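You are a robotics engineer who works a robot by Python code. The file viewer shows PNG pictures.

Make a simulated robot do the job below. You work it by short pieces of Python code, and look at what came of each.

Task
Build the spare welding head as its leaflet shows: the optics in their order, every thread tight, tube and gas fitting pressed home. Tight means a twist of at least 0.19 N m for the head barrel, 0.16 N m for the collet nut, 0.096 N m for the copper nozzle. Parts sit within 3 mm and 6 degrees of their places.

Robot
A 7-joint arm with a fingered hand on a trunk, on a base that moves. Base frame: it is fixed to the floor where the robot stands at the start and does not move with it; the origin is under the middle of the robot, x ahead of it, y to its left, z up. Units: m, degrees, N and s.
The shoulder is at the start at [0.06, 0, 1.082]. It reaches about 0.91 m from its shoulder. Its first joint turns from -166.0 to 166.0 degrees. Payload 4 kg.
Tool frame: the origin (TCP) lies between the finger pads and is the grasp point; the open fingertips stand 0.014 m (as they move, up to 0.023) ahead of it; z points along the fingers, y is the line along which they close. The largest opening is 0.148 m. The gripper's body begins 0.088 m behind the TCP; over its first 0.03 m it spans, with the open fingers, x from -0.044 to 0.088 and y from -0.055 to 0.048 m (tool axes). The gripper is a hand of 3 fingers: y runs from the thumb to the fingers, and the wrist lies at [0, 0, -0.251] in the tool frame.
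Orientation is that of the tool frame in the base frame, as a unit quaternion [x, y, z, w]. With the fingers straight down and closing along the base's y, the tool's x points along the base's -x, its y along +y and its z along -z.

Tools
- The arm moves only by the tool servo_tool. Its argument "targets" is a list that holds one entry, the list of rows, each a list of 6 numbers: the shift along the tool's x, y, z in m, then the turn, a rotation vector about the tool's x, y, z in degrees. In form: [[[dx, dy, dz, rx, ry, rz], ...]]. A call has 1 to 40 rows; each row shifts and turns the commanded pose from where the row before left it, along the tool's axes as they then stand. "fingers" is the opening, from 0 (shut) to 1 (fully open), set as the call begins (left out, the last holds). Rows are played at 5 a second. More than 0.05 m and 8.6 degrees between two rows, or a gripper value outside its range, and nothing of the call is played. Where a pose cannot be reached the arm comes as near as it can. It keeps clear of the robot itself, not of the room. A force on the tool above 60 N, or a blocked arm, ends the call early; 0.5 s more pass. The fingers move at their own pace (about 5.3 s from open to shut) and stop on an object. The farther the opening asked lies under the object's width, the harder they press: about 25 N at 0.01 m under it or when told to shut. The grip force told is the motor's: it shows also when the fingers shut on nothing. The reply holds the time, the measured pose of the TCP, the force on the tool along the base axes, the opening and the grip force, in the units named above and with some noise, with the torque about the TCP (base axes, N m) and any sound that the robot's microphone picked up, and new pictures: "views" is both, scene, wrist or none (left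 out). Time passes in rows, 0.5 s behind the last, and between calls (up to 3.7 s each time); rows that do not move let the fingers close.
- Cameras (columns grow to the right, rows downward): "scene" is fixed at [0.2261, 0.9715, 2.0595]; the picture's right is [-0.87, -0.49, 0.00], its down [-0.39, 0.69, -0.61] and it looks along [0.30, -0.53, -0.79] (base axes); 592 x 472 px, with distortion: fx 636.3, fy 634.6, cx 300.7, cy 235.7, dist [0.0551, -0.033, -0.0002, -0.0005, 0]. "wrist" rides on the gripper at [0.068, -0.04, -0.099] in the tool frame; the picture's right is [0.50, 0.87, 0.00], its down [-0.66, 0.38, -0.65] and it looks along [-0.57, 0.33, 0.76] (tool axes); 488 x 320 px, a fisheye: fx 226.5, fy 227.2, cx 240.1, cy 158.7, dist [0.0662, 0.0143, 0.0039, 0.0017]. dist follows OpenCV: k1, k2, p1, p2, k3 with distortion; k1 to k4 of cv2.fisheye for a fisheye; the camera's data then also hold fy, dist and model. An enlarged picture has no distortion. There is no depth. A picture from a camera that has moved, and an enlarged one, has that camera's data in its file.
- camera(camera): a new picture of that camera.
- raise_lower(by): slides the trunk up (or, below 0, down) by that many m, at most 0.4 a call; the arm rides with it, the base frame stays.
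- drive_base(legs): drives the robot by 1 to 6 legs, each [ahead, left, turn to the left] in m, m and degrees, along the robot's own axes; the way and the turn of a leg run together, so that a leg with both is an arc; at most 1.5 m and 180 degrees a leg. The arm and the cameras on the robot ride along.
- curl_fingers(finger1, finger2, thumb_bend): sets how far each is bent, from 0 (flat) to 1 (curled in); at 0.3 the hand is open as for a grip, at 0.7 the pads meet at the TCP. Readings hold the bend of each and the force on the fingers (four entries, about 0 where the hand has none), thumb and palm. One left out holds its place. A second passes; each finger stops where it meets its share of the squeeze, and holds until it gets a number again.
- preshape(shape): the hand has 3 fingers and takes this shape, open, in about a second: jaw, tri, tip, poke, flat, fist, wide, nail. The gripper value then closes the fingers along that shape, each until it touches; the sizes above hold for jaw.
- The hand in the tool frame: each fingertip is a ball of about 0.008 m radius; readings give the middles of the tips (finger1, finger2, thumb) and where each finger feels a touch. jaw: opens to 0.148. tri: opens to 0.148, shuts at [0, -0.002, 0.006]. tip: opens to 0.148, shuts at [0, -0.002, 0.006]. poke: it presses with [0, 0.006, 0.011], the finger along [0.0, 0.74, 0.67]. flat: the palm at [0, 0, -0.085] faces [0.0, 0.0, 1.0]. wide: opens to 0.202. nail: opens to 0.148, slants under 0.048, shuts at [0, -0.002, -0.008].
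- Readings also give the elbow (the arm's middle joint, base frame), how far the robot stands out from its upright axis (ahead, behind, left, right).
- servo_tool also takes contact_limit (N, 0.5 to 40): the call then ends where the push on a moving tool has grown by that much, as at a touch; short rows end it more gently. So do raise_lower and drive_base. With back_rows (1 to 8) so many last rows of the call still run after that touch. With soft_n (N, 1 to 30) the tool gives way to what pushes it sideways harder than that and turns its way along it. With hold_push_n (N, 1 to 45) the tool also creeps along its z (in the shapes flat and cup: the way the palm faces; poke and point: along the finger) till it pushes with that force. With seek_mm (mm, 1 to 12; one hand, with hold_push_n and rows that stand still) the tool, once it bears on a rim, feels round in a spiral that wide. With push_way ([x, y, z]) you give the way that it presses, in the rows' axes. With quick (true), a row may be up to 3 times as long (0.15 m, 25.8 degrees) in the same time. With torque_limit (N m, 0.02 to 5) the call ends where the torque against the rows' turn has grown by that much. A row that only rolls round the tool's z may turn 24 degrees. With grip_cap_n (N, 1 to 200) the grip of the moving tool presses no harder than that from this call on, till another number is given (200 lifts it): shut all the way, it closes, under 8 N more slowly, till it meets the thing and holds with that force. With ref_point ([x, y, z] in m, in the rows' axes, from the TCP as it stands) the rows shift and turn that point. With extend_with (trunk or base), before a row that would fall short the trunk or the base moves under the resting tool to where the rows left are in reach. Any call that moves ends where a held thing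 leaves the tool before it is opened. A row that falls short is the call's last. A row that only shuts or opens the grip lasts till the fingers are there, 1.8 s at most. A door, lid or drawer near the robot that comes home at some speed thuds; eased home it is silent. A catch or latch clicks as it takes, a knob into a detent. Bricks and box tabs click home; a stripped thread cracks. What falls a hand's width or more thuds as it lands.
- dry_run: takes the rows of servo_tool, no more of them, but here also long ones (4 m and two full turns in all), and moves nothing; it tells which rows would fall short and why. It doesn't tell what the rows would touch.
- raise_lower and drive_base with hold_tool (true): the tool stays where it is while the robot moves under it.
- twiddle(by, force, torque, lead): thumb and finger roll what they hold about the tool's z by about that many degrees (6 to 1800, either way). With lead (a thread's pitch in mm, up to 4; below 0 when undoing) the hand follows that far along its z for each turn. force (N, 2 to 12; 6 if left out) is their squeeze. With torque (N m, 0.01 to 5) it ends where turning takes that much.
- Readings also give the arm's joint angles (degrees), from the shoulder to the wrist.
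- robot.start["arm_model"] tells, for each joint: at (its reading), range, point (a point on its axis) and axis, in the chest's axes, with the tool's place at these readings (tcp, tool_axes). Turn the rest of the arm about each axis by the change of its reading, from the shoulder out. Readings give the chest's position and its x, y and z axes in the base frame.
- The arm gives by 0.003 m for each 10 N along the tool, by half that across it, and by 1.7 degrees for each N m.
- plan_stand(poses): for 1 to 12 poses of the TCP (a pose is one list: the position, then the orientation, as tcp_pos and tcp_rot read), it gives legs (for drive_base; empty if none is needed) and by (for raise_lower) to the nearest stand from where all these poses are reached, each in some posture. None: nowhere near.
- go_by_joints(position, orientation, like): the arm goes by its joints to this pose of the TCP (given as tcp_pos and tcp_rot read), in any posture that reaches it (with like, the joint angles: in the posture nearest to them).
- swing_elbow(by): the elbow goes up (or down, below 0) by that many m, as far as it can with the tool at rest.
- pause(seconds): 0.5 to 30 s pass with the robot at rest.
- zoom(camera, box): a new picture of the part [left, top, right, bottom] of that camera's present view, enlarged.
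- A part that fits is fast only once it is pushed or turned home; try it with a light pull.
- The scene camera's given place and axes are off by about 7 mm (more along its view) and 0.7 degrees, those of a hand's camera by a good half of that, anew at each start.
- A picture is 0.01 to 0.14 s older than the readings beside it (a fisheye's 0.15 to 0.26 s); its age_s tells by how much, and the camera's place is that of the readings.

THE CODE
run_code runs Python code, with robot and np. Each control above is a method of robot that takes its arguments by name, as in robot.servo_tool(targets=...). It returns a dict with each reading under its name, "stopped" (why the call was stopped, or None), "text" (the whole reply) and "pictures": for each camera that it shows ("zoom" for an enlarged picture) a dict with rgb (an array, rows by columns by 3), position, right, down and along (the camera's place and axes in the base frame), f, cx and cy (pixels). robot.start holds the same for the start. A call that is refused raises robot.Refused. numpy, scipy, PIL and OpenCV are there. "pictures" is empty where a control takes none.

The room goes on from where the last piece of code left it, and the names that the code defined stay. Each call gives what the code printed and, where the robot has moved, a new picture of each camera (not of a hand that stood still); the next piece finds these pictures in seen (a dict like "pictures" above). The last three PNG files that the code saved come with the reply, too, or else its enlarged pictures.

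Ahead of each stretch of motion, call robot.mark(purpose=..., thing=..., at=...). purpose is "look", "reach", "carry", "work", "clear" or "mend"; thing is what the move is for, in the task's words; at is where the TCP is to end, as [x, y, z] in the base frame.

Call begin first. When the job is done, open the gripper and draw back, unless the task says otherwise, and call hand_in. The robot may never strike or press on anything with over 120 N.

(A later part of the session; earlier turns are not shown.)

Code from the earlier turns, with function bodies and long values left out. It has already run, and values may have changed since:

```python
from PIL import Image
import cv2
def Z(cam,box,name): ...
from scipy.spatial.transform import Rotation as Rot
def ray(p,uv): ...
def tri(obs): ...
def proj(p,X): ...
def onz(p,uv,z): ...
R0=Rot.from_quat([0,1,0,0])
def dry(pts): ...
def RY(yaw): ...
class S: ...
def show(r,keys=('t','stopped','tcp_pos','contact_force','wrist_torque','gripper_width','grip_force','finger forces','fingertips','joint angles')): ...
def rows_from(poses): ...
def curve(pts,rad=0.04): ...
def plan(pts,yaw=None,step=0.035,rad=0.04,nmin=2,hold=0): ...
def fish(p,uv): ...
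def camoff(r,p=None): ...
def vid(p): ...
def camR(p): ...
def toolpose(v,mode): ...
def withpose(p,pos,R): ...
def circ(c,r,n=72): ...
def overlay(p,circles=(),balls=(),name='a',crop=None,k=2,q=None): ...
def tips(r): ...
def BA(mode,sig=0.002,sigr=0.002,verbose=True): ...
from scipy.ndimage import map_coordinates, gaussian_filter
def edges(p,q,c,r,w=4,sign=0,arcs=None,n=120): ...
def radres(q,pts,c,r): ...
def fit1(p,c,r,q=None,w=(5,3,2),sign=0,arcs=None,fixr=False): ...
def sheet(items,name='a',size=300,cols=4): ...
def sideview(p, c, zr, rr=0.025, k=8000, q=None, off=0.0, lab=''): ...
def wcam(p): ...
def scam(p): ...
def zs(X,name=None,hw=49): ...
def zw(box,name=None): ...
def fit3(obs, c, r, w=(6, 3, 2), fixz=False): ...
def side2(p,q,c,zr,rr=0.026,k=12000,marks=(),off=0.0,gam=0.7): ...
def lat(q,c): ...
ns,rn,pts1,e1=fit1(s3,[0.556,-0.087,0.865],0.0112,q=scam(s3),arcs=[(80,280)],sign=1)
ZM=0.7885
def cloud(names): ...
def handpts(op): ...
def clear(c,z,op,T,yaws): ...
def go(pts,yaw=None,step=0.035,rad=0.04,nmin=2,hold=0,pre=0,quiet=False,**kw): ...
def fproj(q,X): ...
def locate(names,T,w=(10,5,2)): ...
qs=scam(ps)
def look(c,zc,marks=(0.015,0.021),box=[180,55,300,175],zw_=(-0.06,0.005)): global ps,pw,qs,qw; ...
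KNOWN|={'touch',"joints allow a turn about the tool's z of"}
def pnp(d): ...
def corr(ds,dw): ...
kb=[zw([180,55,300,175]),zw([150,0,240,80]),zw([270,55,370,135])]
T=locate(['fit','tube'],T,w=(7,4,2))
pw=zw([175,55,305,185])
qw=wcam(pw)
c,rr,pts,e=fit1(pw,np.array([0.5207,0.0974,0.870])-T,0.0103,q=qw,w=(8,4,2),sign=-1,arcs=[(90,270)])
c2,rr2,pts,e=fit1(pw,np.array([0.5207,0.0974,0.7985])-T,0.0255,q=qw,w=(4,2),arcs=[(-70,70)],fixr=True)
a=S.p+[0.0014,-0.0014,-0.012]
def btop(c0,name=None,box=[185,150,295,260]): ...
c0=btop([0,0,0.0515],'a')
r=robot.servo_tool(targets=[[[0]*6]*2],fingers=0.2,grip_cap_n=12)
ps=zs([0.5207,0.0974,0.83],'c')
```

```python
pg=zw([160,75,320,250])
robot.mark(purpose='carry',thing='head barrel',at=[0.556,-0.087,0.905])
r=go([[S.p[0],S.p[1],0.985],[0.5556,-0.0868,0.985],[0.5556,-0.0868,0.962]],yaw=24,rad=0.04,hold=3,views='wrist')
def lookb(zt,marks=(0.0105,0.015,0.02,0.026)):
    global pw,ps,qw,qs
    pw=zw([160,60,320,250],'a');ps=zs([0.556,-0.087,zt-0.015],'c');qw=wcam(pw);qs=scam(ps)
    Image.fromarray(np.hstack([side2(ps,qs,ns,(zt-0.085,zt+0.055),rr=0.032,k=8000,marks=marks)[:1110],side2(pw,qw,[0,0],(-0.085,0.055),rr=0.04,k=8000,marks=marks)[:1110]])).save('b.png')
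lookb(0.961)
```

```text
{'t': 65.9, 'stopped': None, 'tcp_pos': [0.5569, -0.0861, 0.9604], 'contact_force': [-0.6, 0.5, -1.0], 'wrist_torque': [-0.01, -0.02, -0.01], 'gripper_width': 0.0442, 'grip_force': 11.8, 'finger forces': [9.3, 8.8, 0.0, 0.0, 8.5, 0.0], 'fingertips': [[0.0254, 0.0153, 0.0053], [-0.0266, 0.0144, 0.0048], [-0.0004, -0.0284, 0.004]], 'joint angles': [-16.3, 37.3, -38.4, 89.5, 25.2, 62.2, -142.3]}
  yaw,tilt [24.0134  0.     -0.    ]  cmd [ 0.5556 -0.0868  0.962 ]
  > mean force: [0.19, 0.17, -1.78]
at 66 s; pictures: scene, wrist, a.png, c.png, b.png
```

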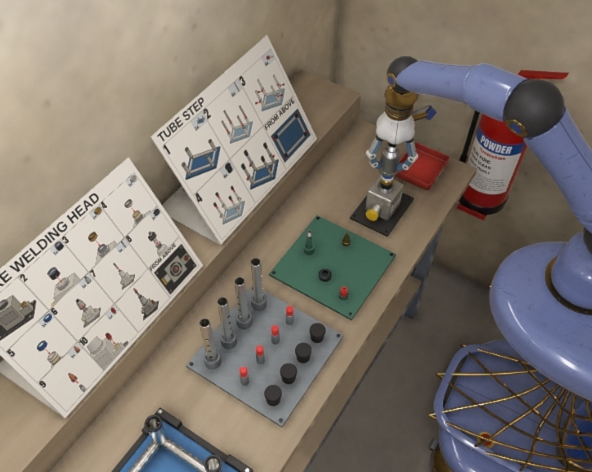

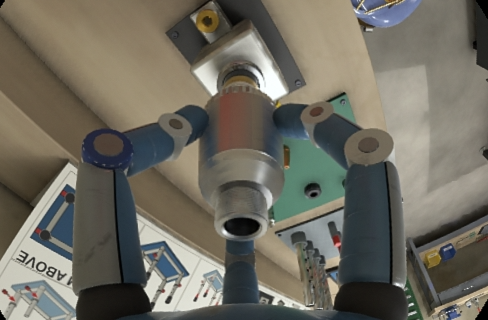

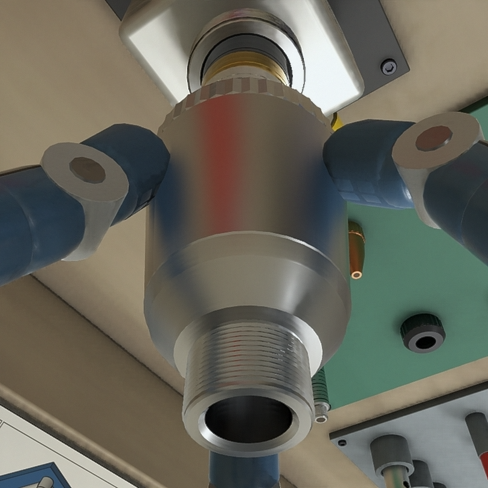

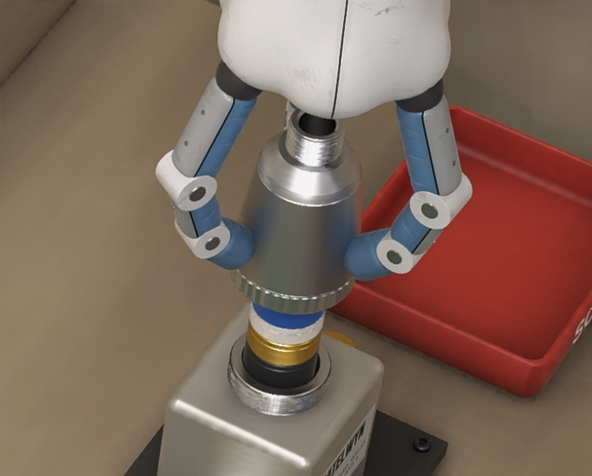

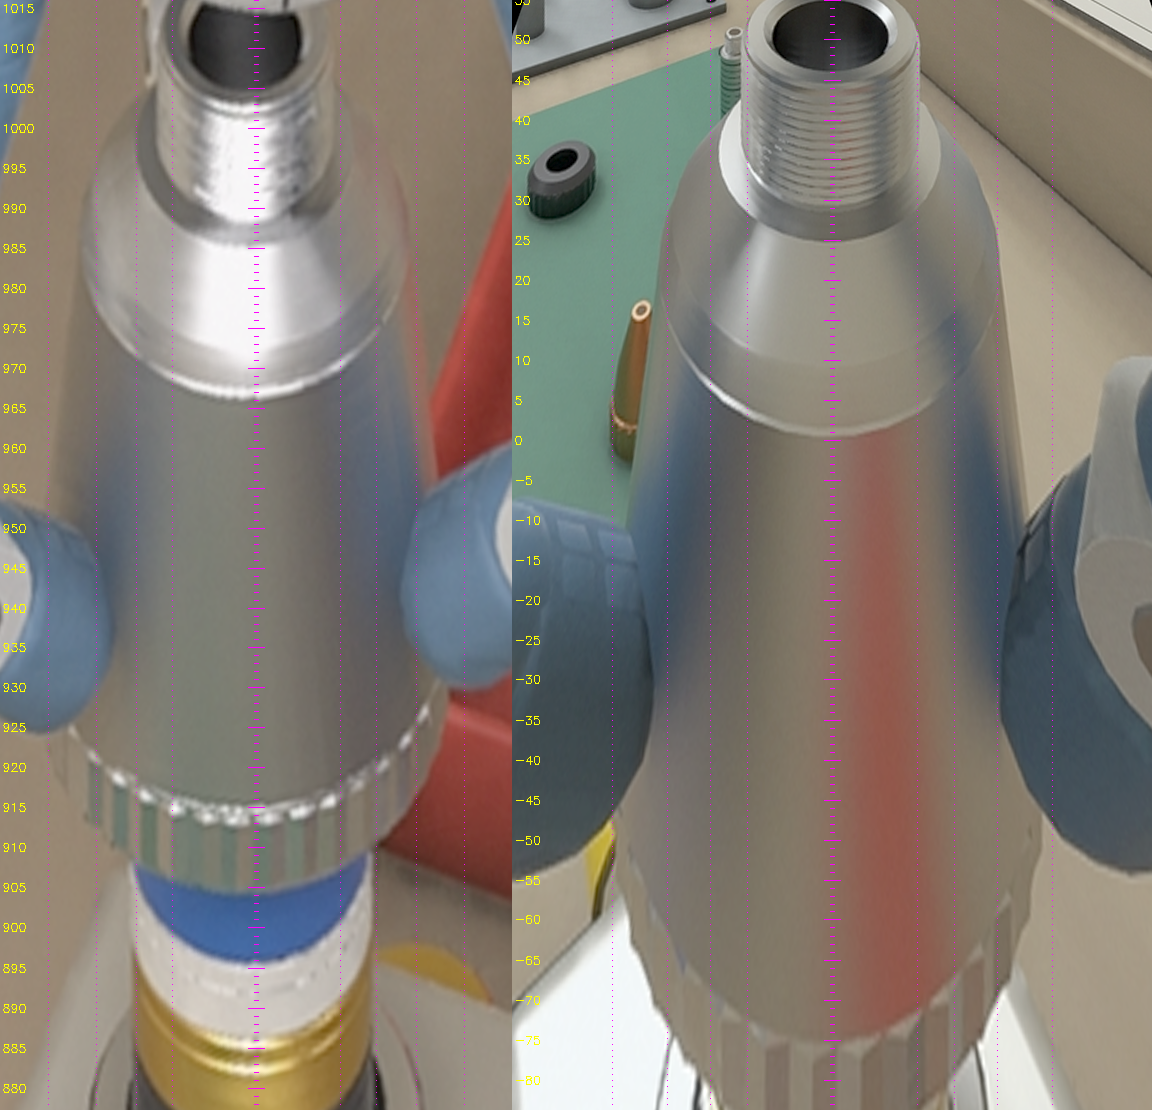

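```python
p_=zw([195,40,285,130]);q_=wcam(p_)
c,rr,pts,e=fit1(p_,[-0.001,-0.001,0.865-0.960],0.021,q=q_,w=(6,3,2),arcs=[(-80,80)],fixr=True);dw=1000*(c[:2]@lat(qw,[0,0]))+0.3;print(c,e,dw)
assert abs(dw)<1.2
d=corr(1.25,dw);a=S.p+[d[0],d[1],-0.004]
r=go([a,a+[0,0,-0.062]],step=0.004,rad=0.001,contact_limit=3,views='wrist')
lookb(r['tcp_pos'][2])
```

```text
[-0.0016  0.0002 -0.095 ] 0.17910199449570588 -1.1661669022249423
corr [-0.0013  0.0001]
{'t': 70.6, 'stopped': "stopped in row 21: the force on the tool changed by as much as was asked; the commanded pose now lies on the row's line, as far along as the tool got", 'tcp_pos': [0.555, -0.0866, 0.9021], 'contact_force': [0.2, -0.5, 0.1], 'wrist_torque': [-0.05, -0.01, -0.02], 'gripper_width': 0.0438, 'grip_force': 12.1, 'finger forces': [10.2, 9.0, 0.0, 0.1, 9.2, 0.0], 'fingertips': [[0.0247, 0.0146, 0.0046], [-0.0243, 0.0147, 0.0052], [-0.0004, -0.0284, 0.004]], 'joint angles': [-15.0, 42.0, -36.1, 93.0, 28.9, 54.8, -145.1]}
  yaw,tilt [24.0134  0.     -0.    ]  cmd [ 0.5543 -0.0867  0.9026]
  > stopped in row 21: the force on the tool changed by as much as was asked; the commanded pose now lies on the row's line, as far along as the tool got
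at 71 s; pictures: scene, wrist, a.png, c.png, b.png
```

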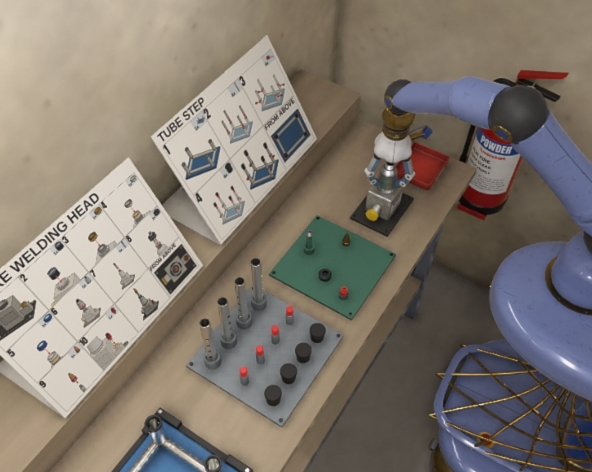

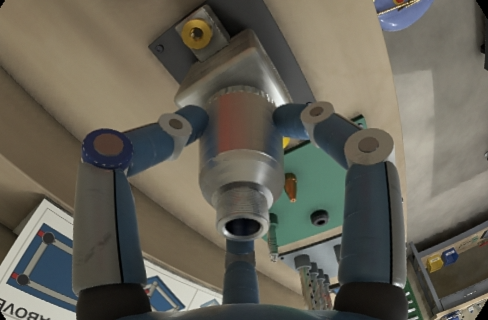

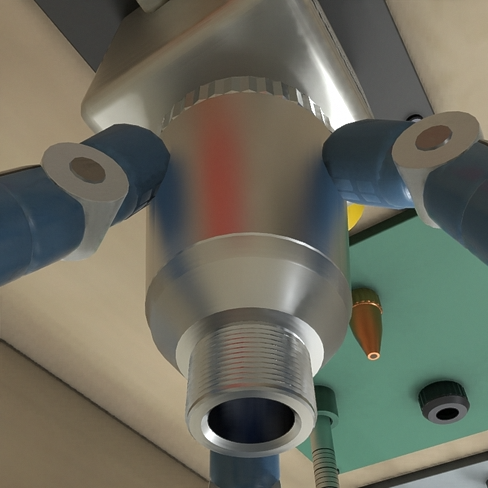

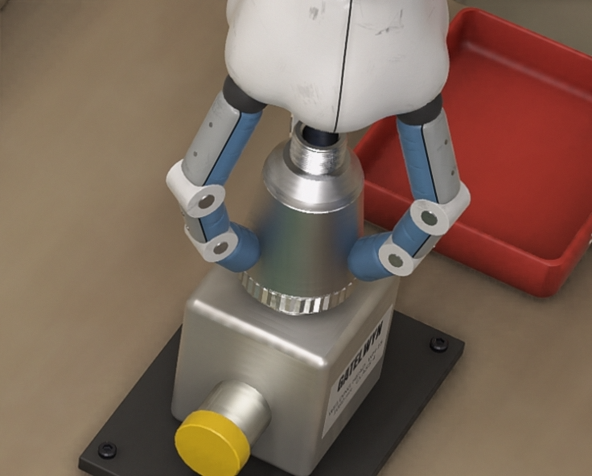

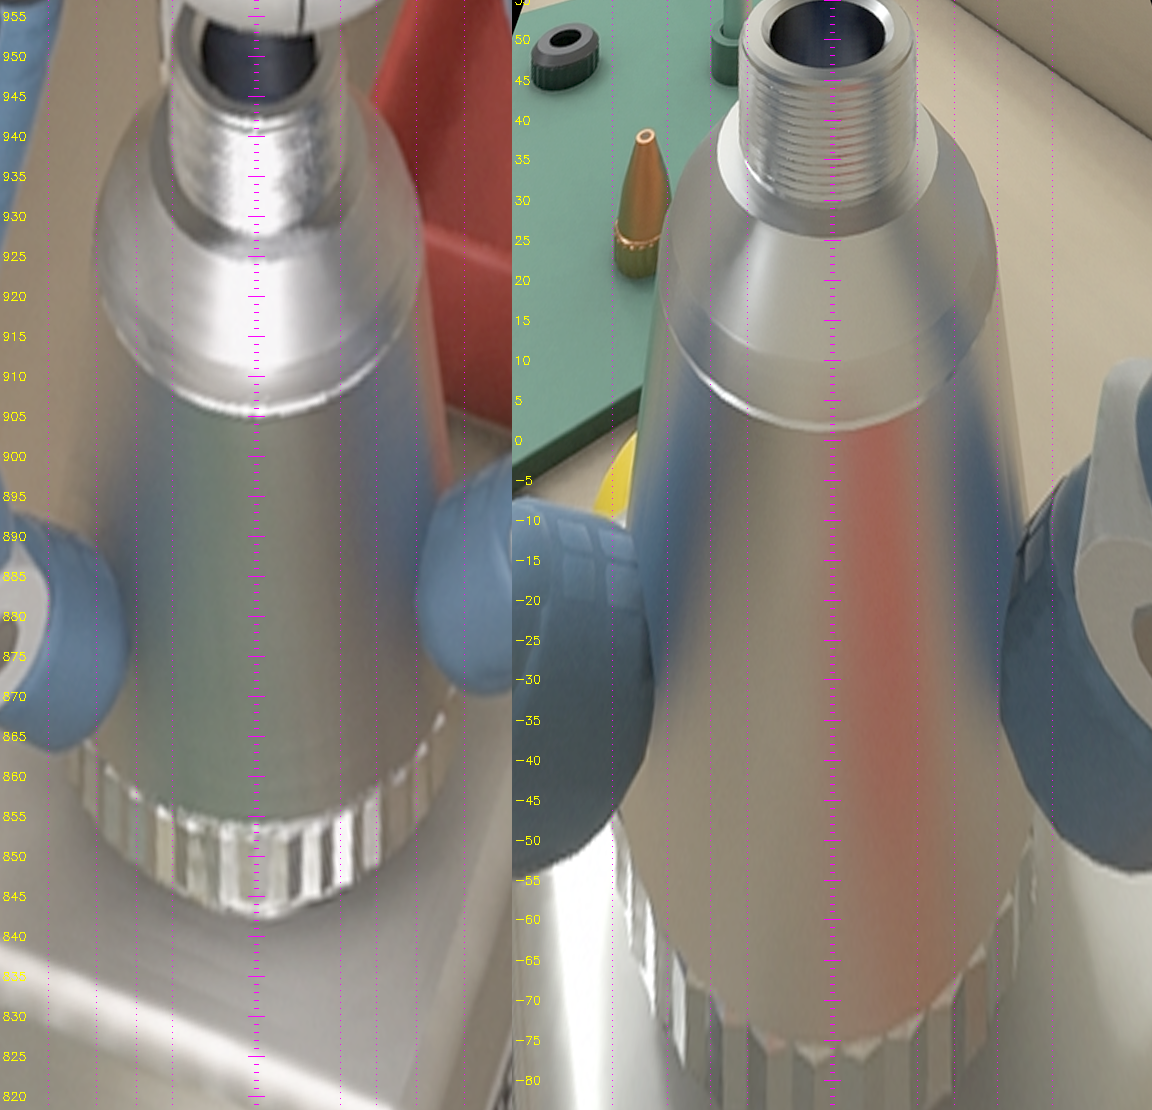

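```python
def yaw_of(r): return (Rot.from_quat(r['tcp_rot'])*R0.inv()).as_euler('zyx',degrees=True)[0]
def extra(r):
    for ln in r['text'].split('\n'):
        if ln.split(':')[0] not in KNOWN: print('  >',ln)
def turn(deg,per=15,pitch=0,tail=0,**kw):
    n=int(np.ceil(abs(deg)/per));a=deg/n
    r=robot.servo_tool(targets=[[[0,0,pitch*a/360,0,0,a]]*n+[[0]*6]*tail],**kw)
    if r['stopped']: S.R=RY(yaw_of(r))
    else: S.R=S.R*Rot.from_rotvec([0,0,deg],degrees=True)
    if r['stopped'] or 'hold_push_n' in kw: S.p[2]=r['tcp_pos'][2]
    else: S.p[2]-=pitch*deg/360
    S.last=r;show(r);extra(r);return r
robot.mark(purpose='work',thing='head barrel',at=[0.555,-0.0867,0.898])
r=turn(120,per=12,hold_push_n=3,torque_limit=0.15,views='wrist')
lookb(0.902)
```

```text
{'t': 73.0, 'stopped': None, 'tcp_pos': [0.5541, -0.0862, 0.9011], 'contact_force': [-1.1, 1.1, 0.8], 'wrist_torque': [0.02, 0.02, 0.05], 'gripper_width': 0.0439, 'grip_force': 12.0, 'finger forces': [10.3, 8.8, 0.0, 0.0, 10.4, 0.0], 'fingertips': [[0.0263, 0.0144, 0.0052], [-0.0249, 0.0146, 0.0042], [-0.0004, -0.0284, 0.004]], 'joint angles': [-26.4, 50.5, -55.6, 93.1, 46.2, 62.3, -36.5]}
  yaw,tilt [-96.0002   0.2386   0.0937]  cmd [ 0.5543 -0.0867  0.9011]
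at 73 s; pictures: scene, wrist, a.png, c.png, b.png
```

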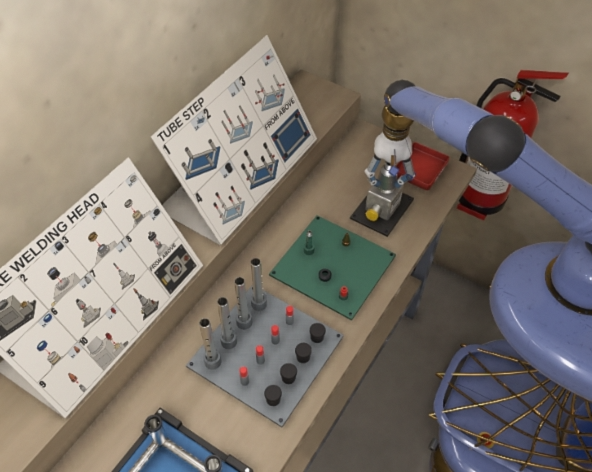

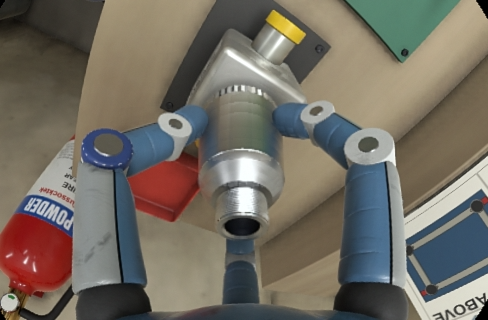

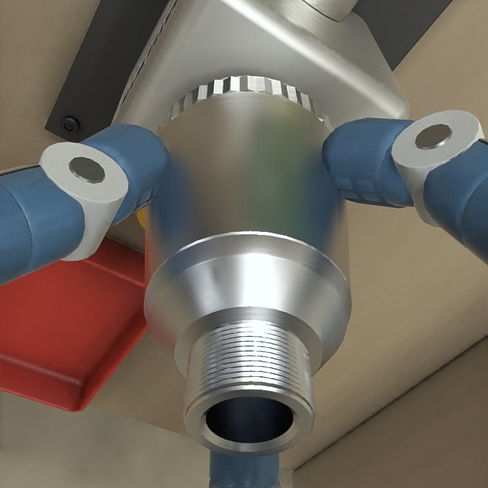

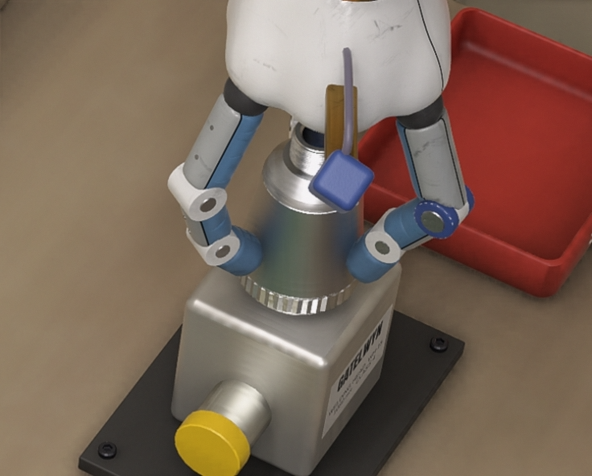

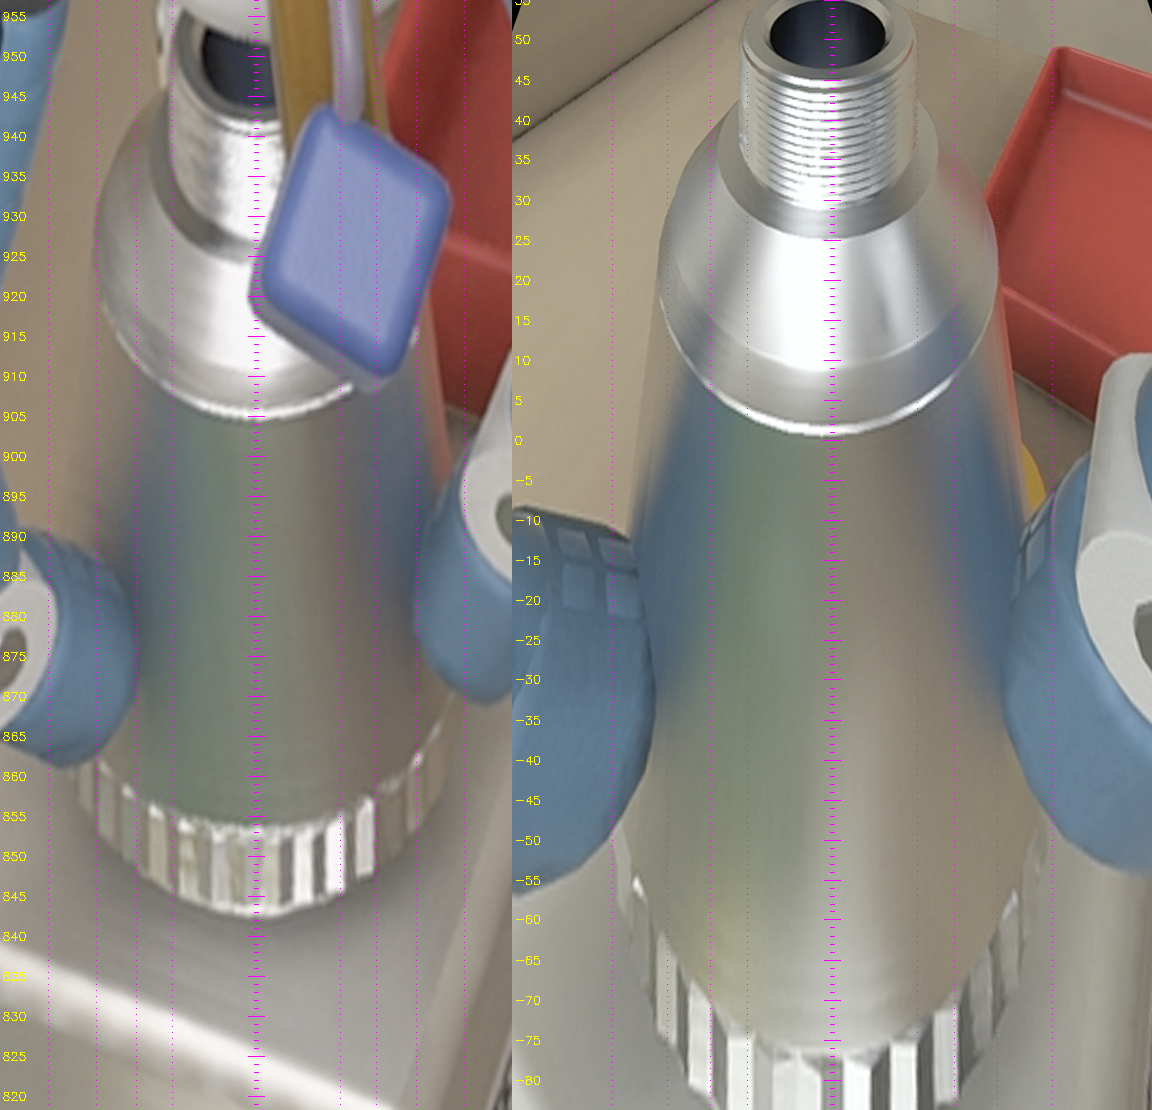

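```python
def prof(p,zr,xr=(-0.004,0.004),c=None):
    c=ns if c is None else c;q=scam(p);e=lat(q,c);xs=np.linspace(*xr,17);z=np.arange(zr[0],zr[1],0.00005);X,Zz=np.meshgrid(xs,z)
    U=proj(q,np.dstack([c[0]+X*e[0],c[1]+X*e[1],Zz])).astype(np.float32)
    return z,cv2.remap(p['rgb'].astype(np.float32),U[...,0],U[...,1],cv2.INTER_CUBIC).mean((1,2))
def bh(p=None):
    p=p or zs([0.556,-0.087,0.887]);z,v=prof(p,(0.897,0.908));g=np.gradient(gaussian_filter(v,3));print('shoulder edge',round(1000*z[np.argmax(g)],2))
bh(ps);print(r["joints allow a turn about the tool's z of"])
r=turn(204,per=12,hold_push_n=3,torque_limit=0.15,views='wrist')
lookb(0.902);bh(ps);print(r.get("joints allow a turn about the tool's z of"))
```

```text
shoulder edge 904.85
[220.0, -210.0]
{'t': 76.9, 'stopped': None, 'tcp_pos': [0.5536, -0.0866, 0.9006], 'contact_force': [0.4, 0.6, 1.7], 'wrist_torque': [-0.01, -0.03, 0.01], 'gripper_width': 0.0442, 'grip_force': 11.9, 'finger forces': [10.2, 10.3, 0.0, 0.1, 9.3, 0.1], 'fingertips': [[0.0252, 0.0138, 0.0053], [-0.0255, 0.0143, 0.0053], [-0.0004, -0.0284, 0.004]], 'joint angles': [-34.7, 66.8, -77.5, 93.3, 67.1, 77.3, 156.8]}
  yaw,tilt [59.7456  0.     -0.    ]  cmd [ 0.5543 -0.0867  0.9006]
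shoulder edge 904.0
[20.0, -360.0]
at 77 s; pictures: scene, wrist, a.png, c.png, b.png
```

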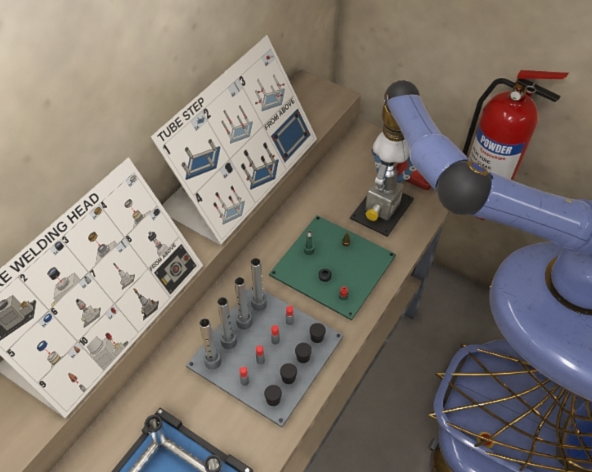

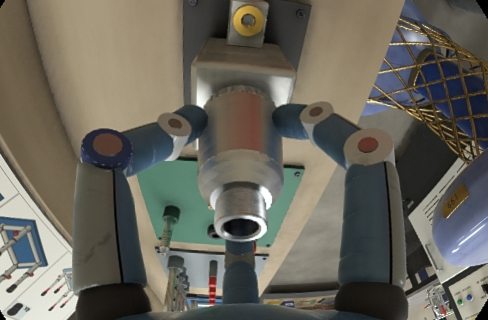

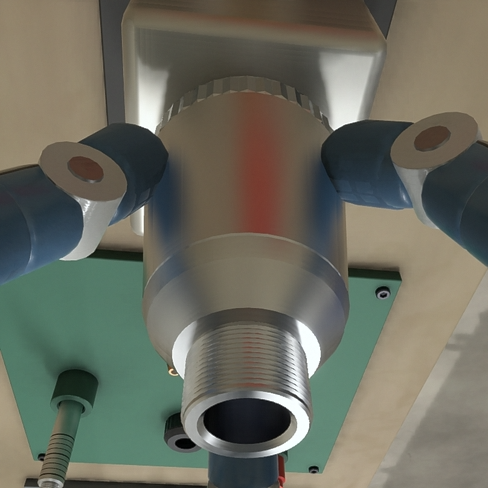

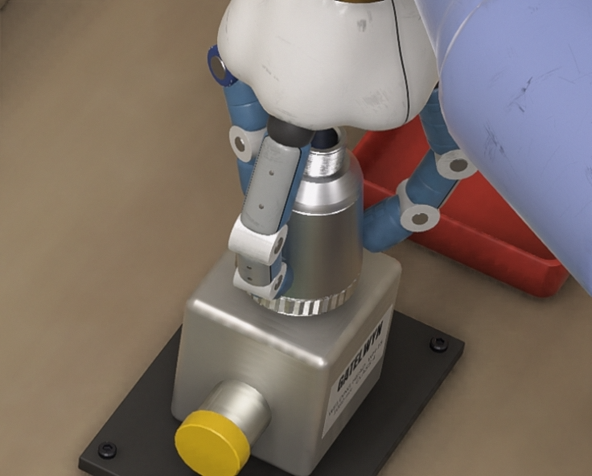

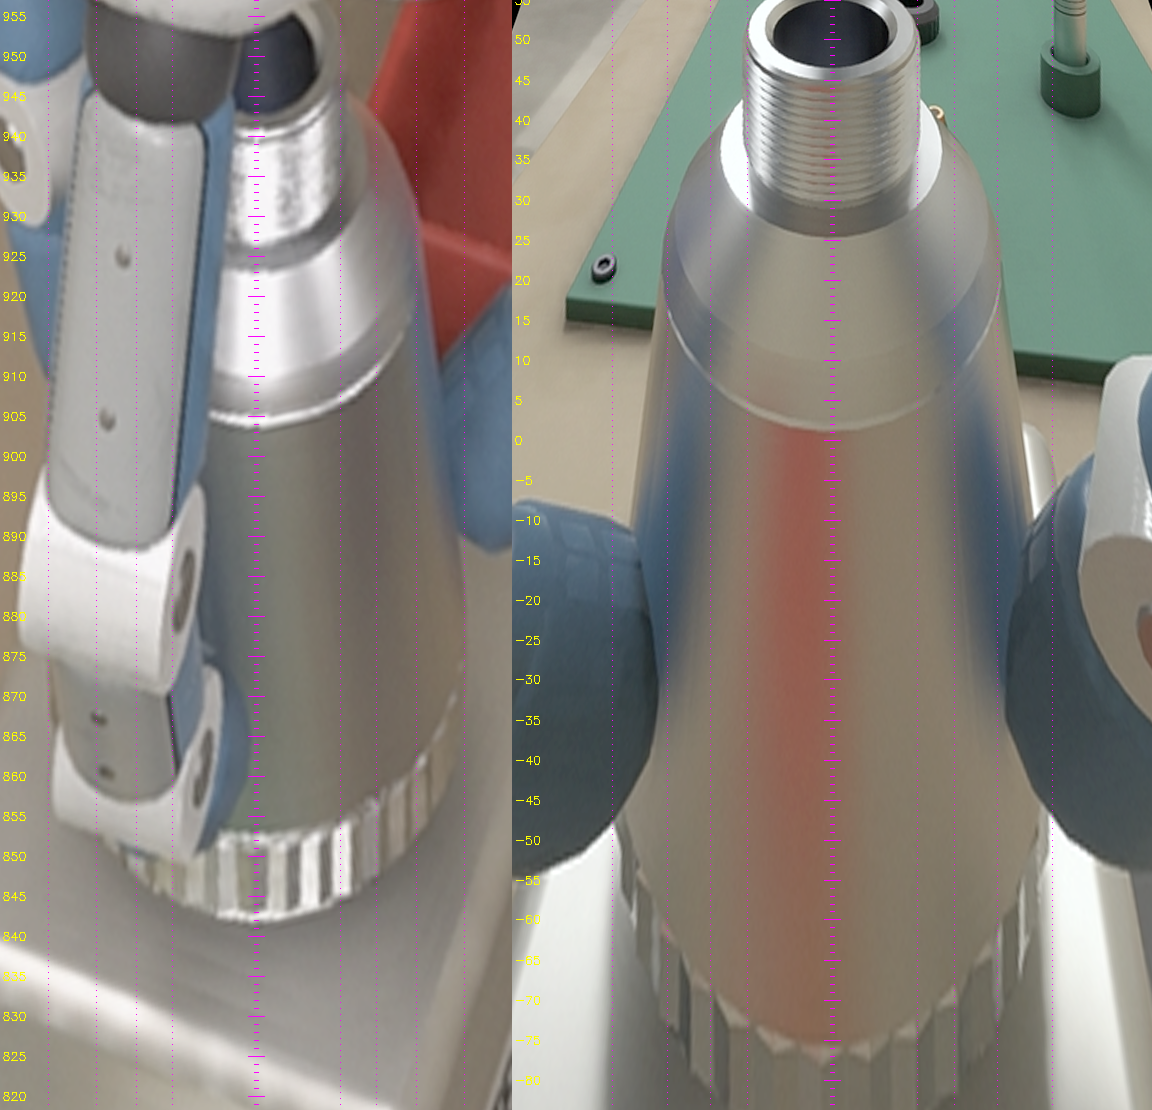

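```python
def rewind(deg,op,shut,cap):
    n=int(np.ceil(deg/23.9))
    r=robot.servo_tool(targets=[[[0]*6]],fingers=op)
    assert r['grip_force']<1,r['text']
    r=robot.servo_tool(targets=[[[0,0,0,0,0,-deg/n]]*n]);assert not r['stopped'],r['text']
    S.R=S.R*Rot.from_rotvec([0,0,-deg],degrees=True);extra(r)
    r=robot.servo_tool(targets=[[[0]*6]],fingers=shut,grip_cap_n=cap);show(r);extra(r);print(r.get("joints allow a turn about the tool's z of"),r['elbow']);return r
r=rewind(324,0.385,0.2,12);bh()
r=turn(324,per=12,hold_push_n=3,torque_limit=0.15,views='wrist')
lookb(0.902);bh(ps);print(r.get("joints allow a turn about the tool's z of"),r['elbow'])
```

```text
{'t': 82.4, 'stopped': None, 'tcp_pos': [0.5556, -0.0868, 0.9009], 'contact_force': [0.2, 1.4, -0.1], 'wrist_torque': [0.04, -0.01, 0.03], 'gripper_width': 0.0452, 'grip_force': 12.6, 'finger forces': [9.5, 9.9, 0.0, 0.0, 8.8, 0.1], 'fingertips': [[0.0257, 0.0138, 0.0048], [-0.0265, 0.0151, 0.0047], [0.0004, -0.029, 0.0048]], 'joint angles': [-3.5, 38.3, -18.7, 93.3, 14.6, 50.9, -134.6]}
  yaw,tilt [23.7891 -0.0236 -0.1122]  cmd [ 0.5543 -0.0867  0.9006]
  > mean force: [0.17, 0.43, 0.35]
[340.0, -90.0] [0.2965, 0.002, 1.3244]
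shoulder edge 904.0
{'t': 88.3, 'stopped': None, 'tcp_pos': [0.5533, -0.0872, 0.8963], 'contact_force': [-1.1, 0.9, 2.7], 'wrist_torque': [-0.03, 0.04, 0.03], 'gripper_width': 0.0463, 'grip_force': 12.2, 'finger forces': [10.0, 10.5, 0.0, 0.0, 8.7, 0.0], 'fingertips': [[0.0257, 0.0138, 0.0048], [-0.0259, 0.0147, 0.0048], [0.0004, -0.029, 0.0048]], 'joint angles': [-33.3, 62.1, -71.6, 93.6, 61.9, 71.8, 159.1]}
  yaw,tilt [59.589  -0.3127 -0.085 ]  cmd [ 0.5543 -0.0867  0.8963]
shoulder edge 902.6
[20.0, -360.0] [0.3305, 0.1368, 1.2329]
at 88 s; pictures: scene, wrist, a.png, c.png, b.png
```

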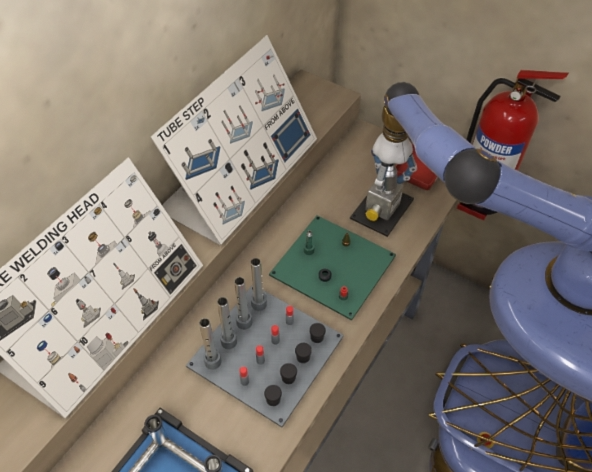

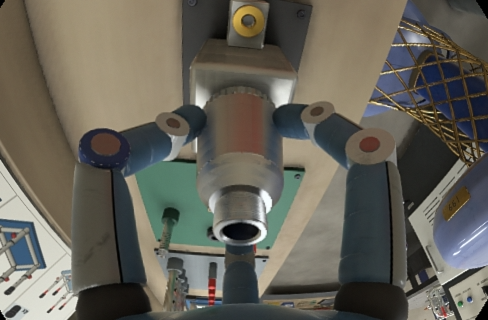

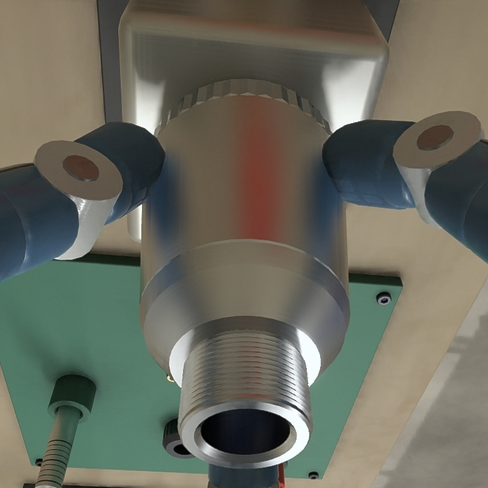

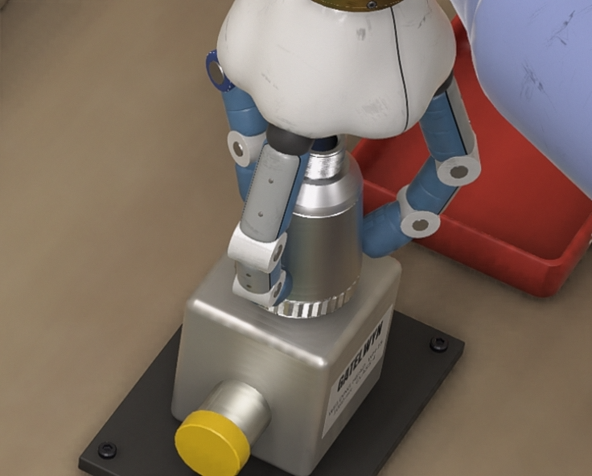

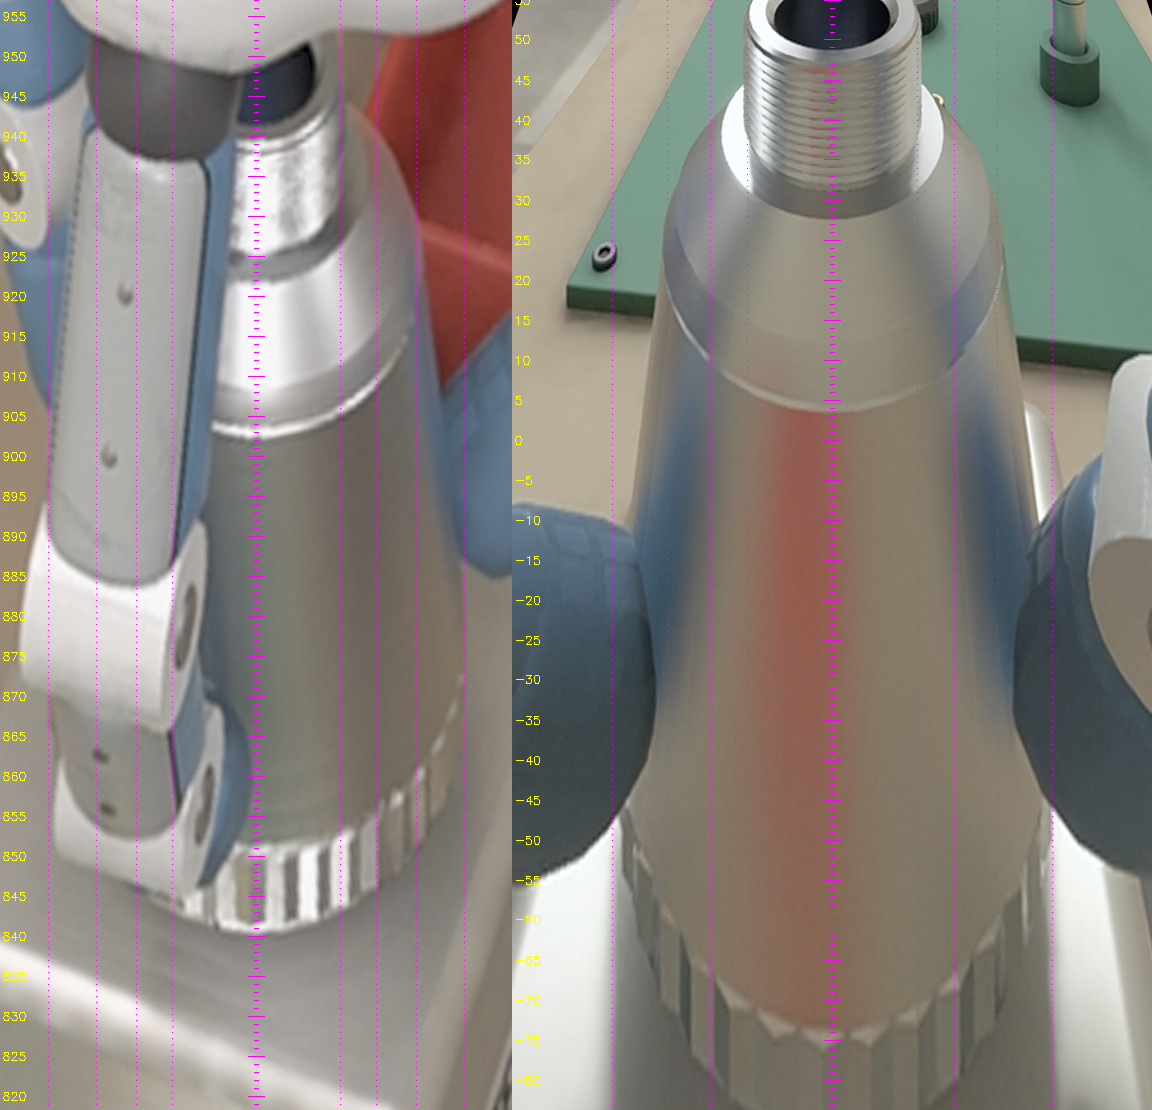

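```python
r=rewind(324,0.39,0.2,12)
r=turn(324,per=10,pitch=1.5,torque_limit=0.15,views='wrist')
lookb(0.902);bh(ps);print(r.get("joints allow a turn about the tool's z of"),r['elbow'])
```

```text
{'t': 93.6, 'stopped': None, 'tcp_pos': [0.5544, -0.0869, 0.894], 'contact_force': [0.0, 0.1, 0.3], 'wrist_torque': [-0.03, 0.08, 0.01], 'gripper_width': 0.0454, 'grip_force': 11.9, 'finger forces': [8.2, 8.3, 0.0, 0.0, 8.5, 0.0], 'fingertips': [[0.0262, 0.0152, 0.0057], [-0.0256, 0.0161, 0.0052], [-0.0001, -0.0299, 0.0064]], 'joint angles': [4.9, 37.4, -7.1, 93.6, 5.7, 49.3, -128.2]}
  yaw,tilt [24.0134  0.0238  0.1121]  cmd [ 0.5543 -0.0867  0.8963]
  > mean force: [0.21, -0.36, 0.17]
[340.0, -90.0] [0.2932, -0.0248, 1.33]
Traceback (most recent call last):
  File "code50", line 2, in <module>
    r=turn(324,per=10,pitch=1.5,torque_limit=0.15,views='wrist')
  File "code47", line 7, in turn
    r=robot.servo_tool(targets=[[[0,0,pitch*a/360,0,0,a]]*n+[[0]*6]*tail],**kw)
Refused: row 1 steps farther than a row can; nothing moved
at 94 s; pictures: scene, wrist
```

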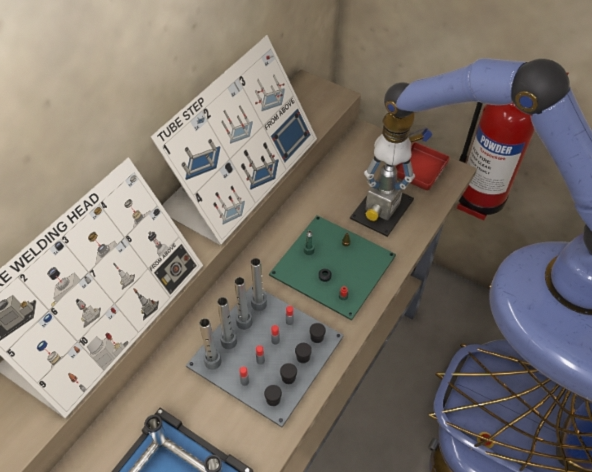

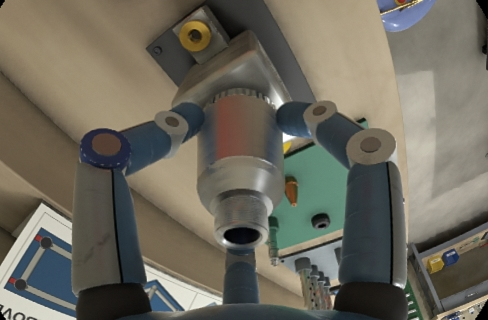

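```python
def turn(deg,per=8.4,pitch_mm=0,tail=0,**kw):
    n=int(np.ceil(abs(deg)/per));a=deg/n;dz=pitch_mm/1000*a/360;assert abs(dz*n)<0.003
    r=robot.servo_tool(targets=[[[0,0,dz,0,0,a]]*n+[[0]*6]*tail],**kw)
    if r['stopped']: S.R=RY(yaw_of(r))
    else: S.R=S.R*Rot.from_rotvec([0,0,deg],degrees=True)
    if r['stopped'] or 'hold_push_n' in kw: S.p[2]=r['tcp_pos'][2]
    else: S.p[2]-=dz*n
    S.last=r;show(r);extra(r);return r
S.p[2]=0.8945
r=turn(324,pitch_mm=1.5,torque_limit=0.15,views='wrist')
lookb(0.902);bh(ps);print(r.get("joints allow a turn about the tool's z of"),r['elbow'])
```

```text
{'t': 102.0, 'stopped': None, 'tcp_pos': [0.5528, -0.0868, 0.8942], 'contact_force': [-0.9, -0.6, -0.2], 'wrist_torque': [-0.01, -0.01, 0.05], 'gripper_width': 0.0456, 'grip_force': 12.2, 'finger forces': [9.4, 9.3, 0.0, 0.0, 9.4, 0.1], 'fingertips': [[0.0266, 0.0136, 0.006], [-0.0272, 0.0132, 0.0065], [-0.0001, -0.0299, 0.0064]], 'joint angles': [-33.1, 62.2, -71.3, 93.6, 62.0, 71.8, 159.1]}
  yaw,tilt [59.7457  0.0994 -0.0571]  cmd [ 0.5543 -0.0867  0.8931]
shoulder edge 901.2
[20.0, -360.0] [0.3345, 0.1341, 1.2288]
at 102 s; pictures: scene, wrist, a.png, c.png, b.png
```

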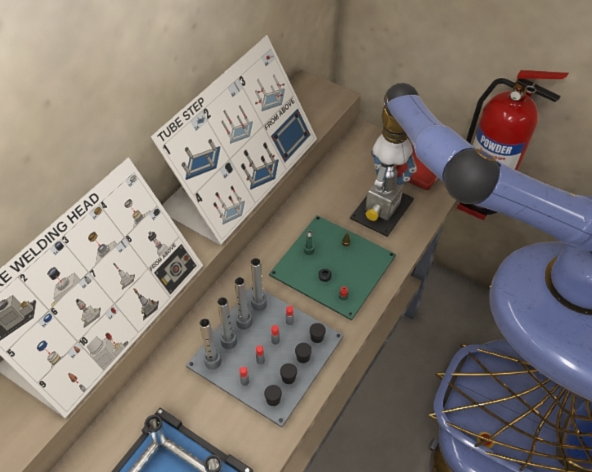

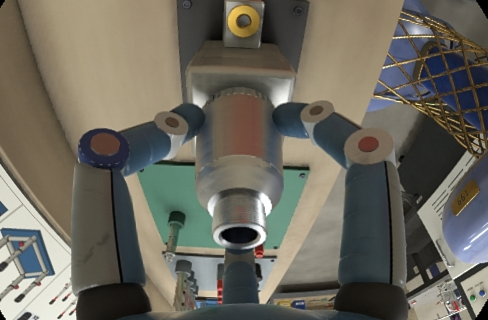

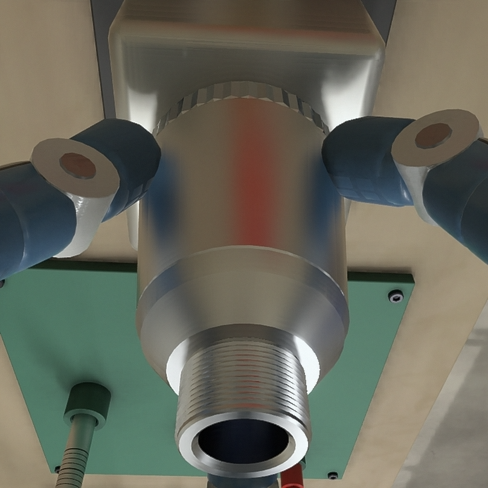

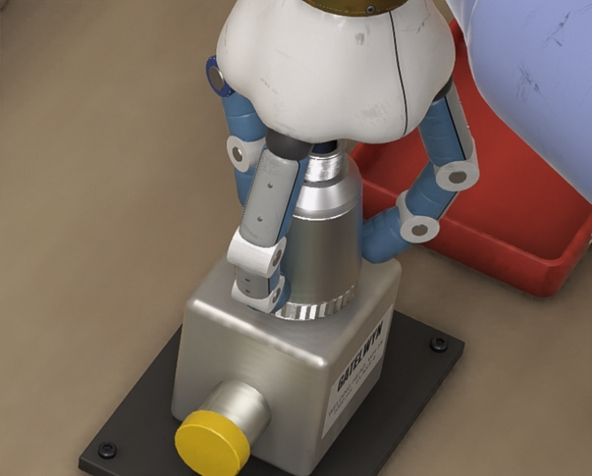

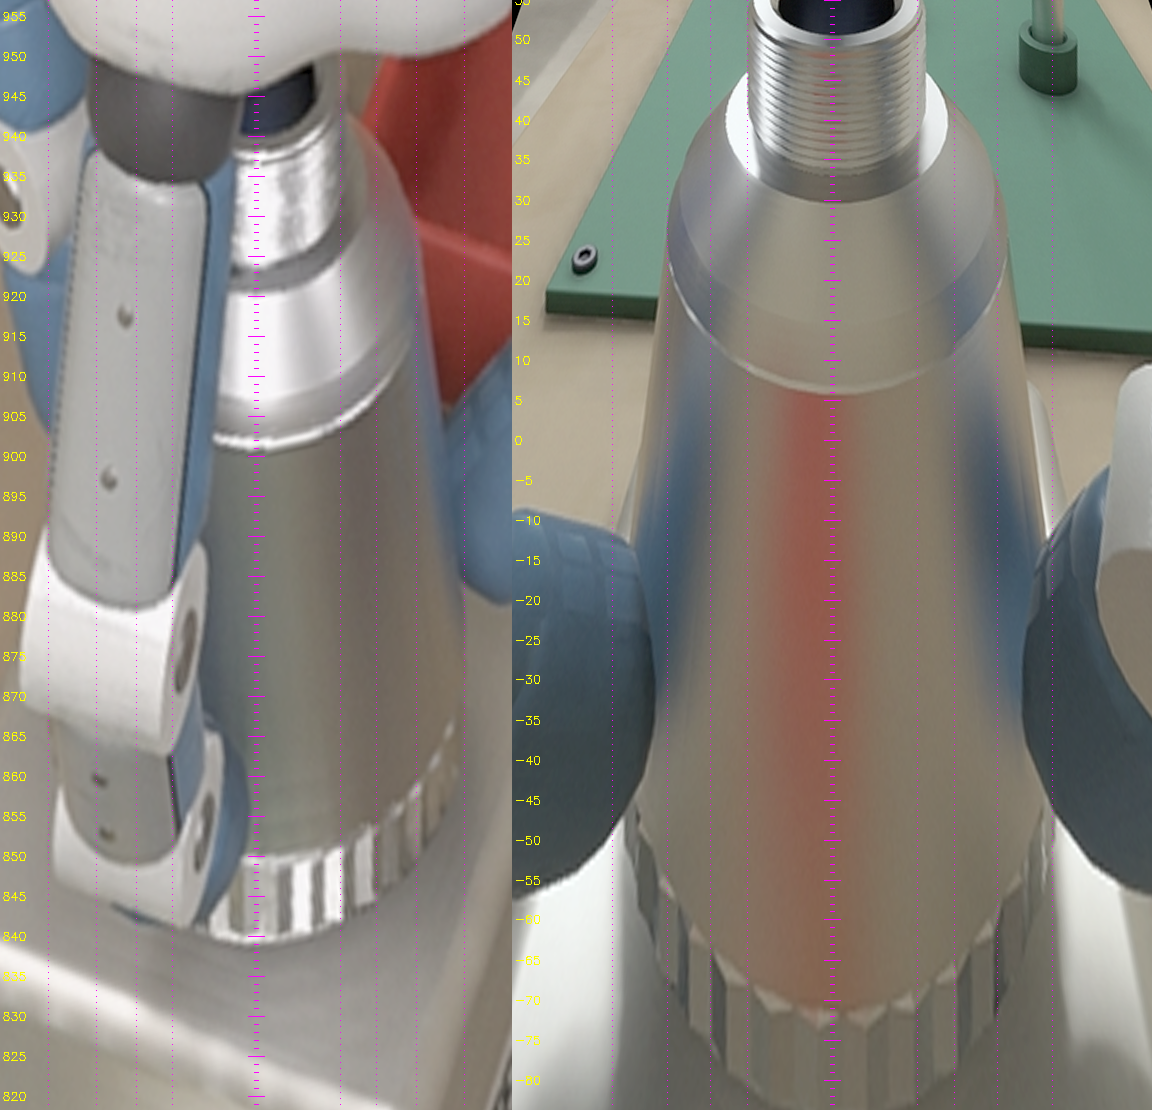

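```python
r=rewind(324,0.395,0.2,12)
r=turn(324,pitch_mm=1.5,torque_limit=0.15,views='wrist')
lookb(0.902);bh(ps);print(r.get("joints allow a turn about the tool's z of"),r['elbow'])
```

```text
{'t': 108.0, 'stopped': None, 'tcp_pos': [0.5553, -0.0879, 0.895], 'contact_force': [-0.6, 0.5, -2.2], 'wrist_torque': [0.0, -0.02, -0.05], 'gripper_width': 0.0464, 'grip_force': 11.3, 'finger forces': [8.6, 9.2, 0.0, 0.0, 8.2, 0.0], 'fingertips': [[0.0259, 0.015, 0.0058], [-0.0254, 0.0155, 0.0066], [-0.0002, -0.0302, 0.0045]], 'joint angles': [4.9, 37.4, -6.8, 93.6, 5.3, 49.3, -127.4]}
  yaw,tilt [23.6535  0.0887 -0.1356]  cmd [ 0.5543 -0.0867  0.8931]
  > mean force: [0.08, 0.48, 0.15]
[340.0, -90.0] [0.291, -0.0243, 1.3281]
{'t': 111.1, 'stopped': 'stopped in row 13: the torque grew by the amount asked; the commanded pose is now the measured one', 'tcp_pos': [0.5551, -0.0878, 0.8954], 'contact_force': [-0.6, 2.0, -0.7], 'wrist_torque': [0.01, 0.03, 0.11], 'gripper_width': 0.0457, 'grip_force': 12.1, 'finger forces': [8.8, 10.1, 0.0, 0.0, 9.5, 0.2], 'fingertips': [[0.0265, 0.0141, 0.0044], [-0.0264, 0.0153, 0.005], [-0.0004, -0.0293, 0.005]], 'joint angles': [-11.2, 40.9, -30.0, 93.5, 24.4, 52.3, -43.3]}
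  yaw,tilt [-74.634    0.0912   0.0695]  cmd [ 0.5543 -0.0867  0.8954]
  > stopped in row 13: the torque grew by the amount asked; the commanded pose is now the measured one
shoulder edge 900.85
[240.0, -190.0] [0.2994, 0.0298, 1.3161]
at 111 s; pictures: scene, wrist, a.png, c.png, b.png
```

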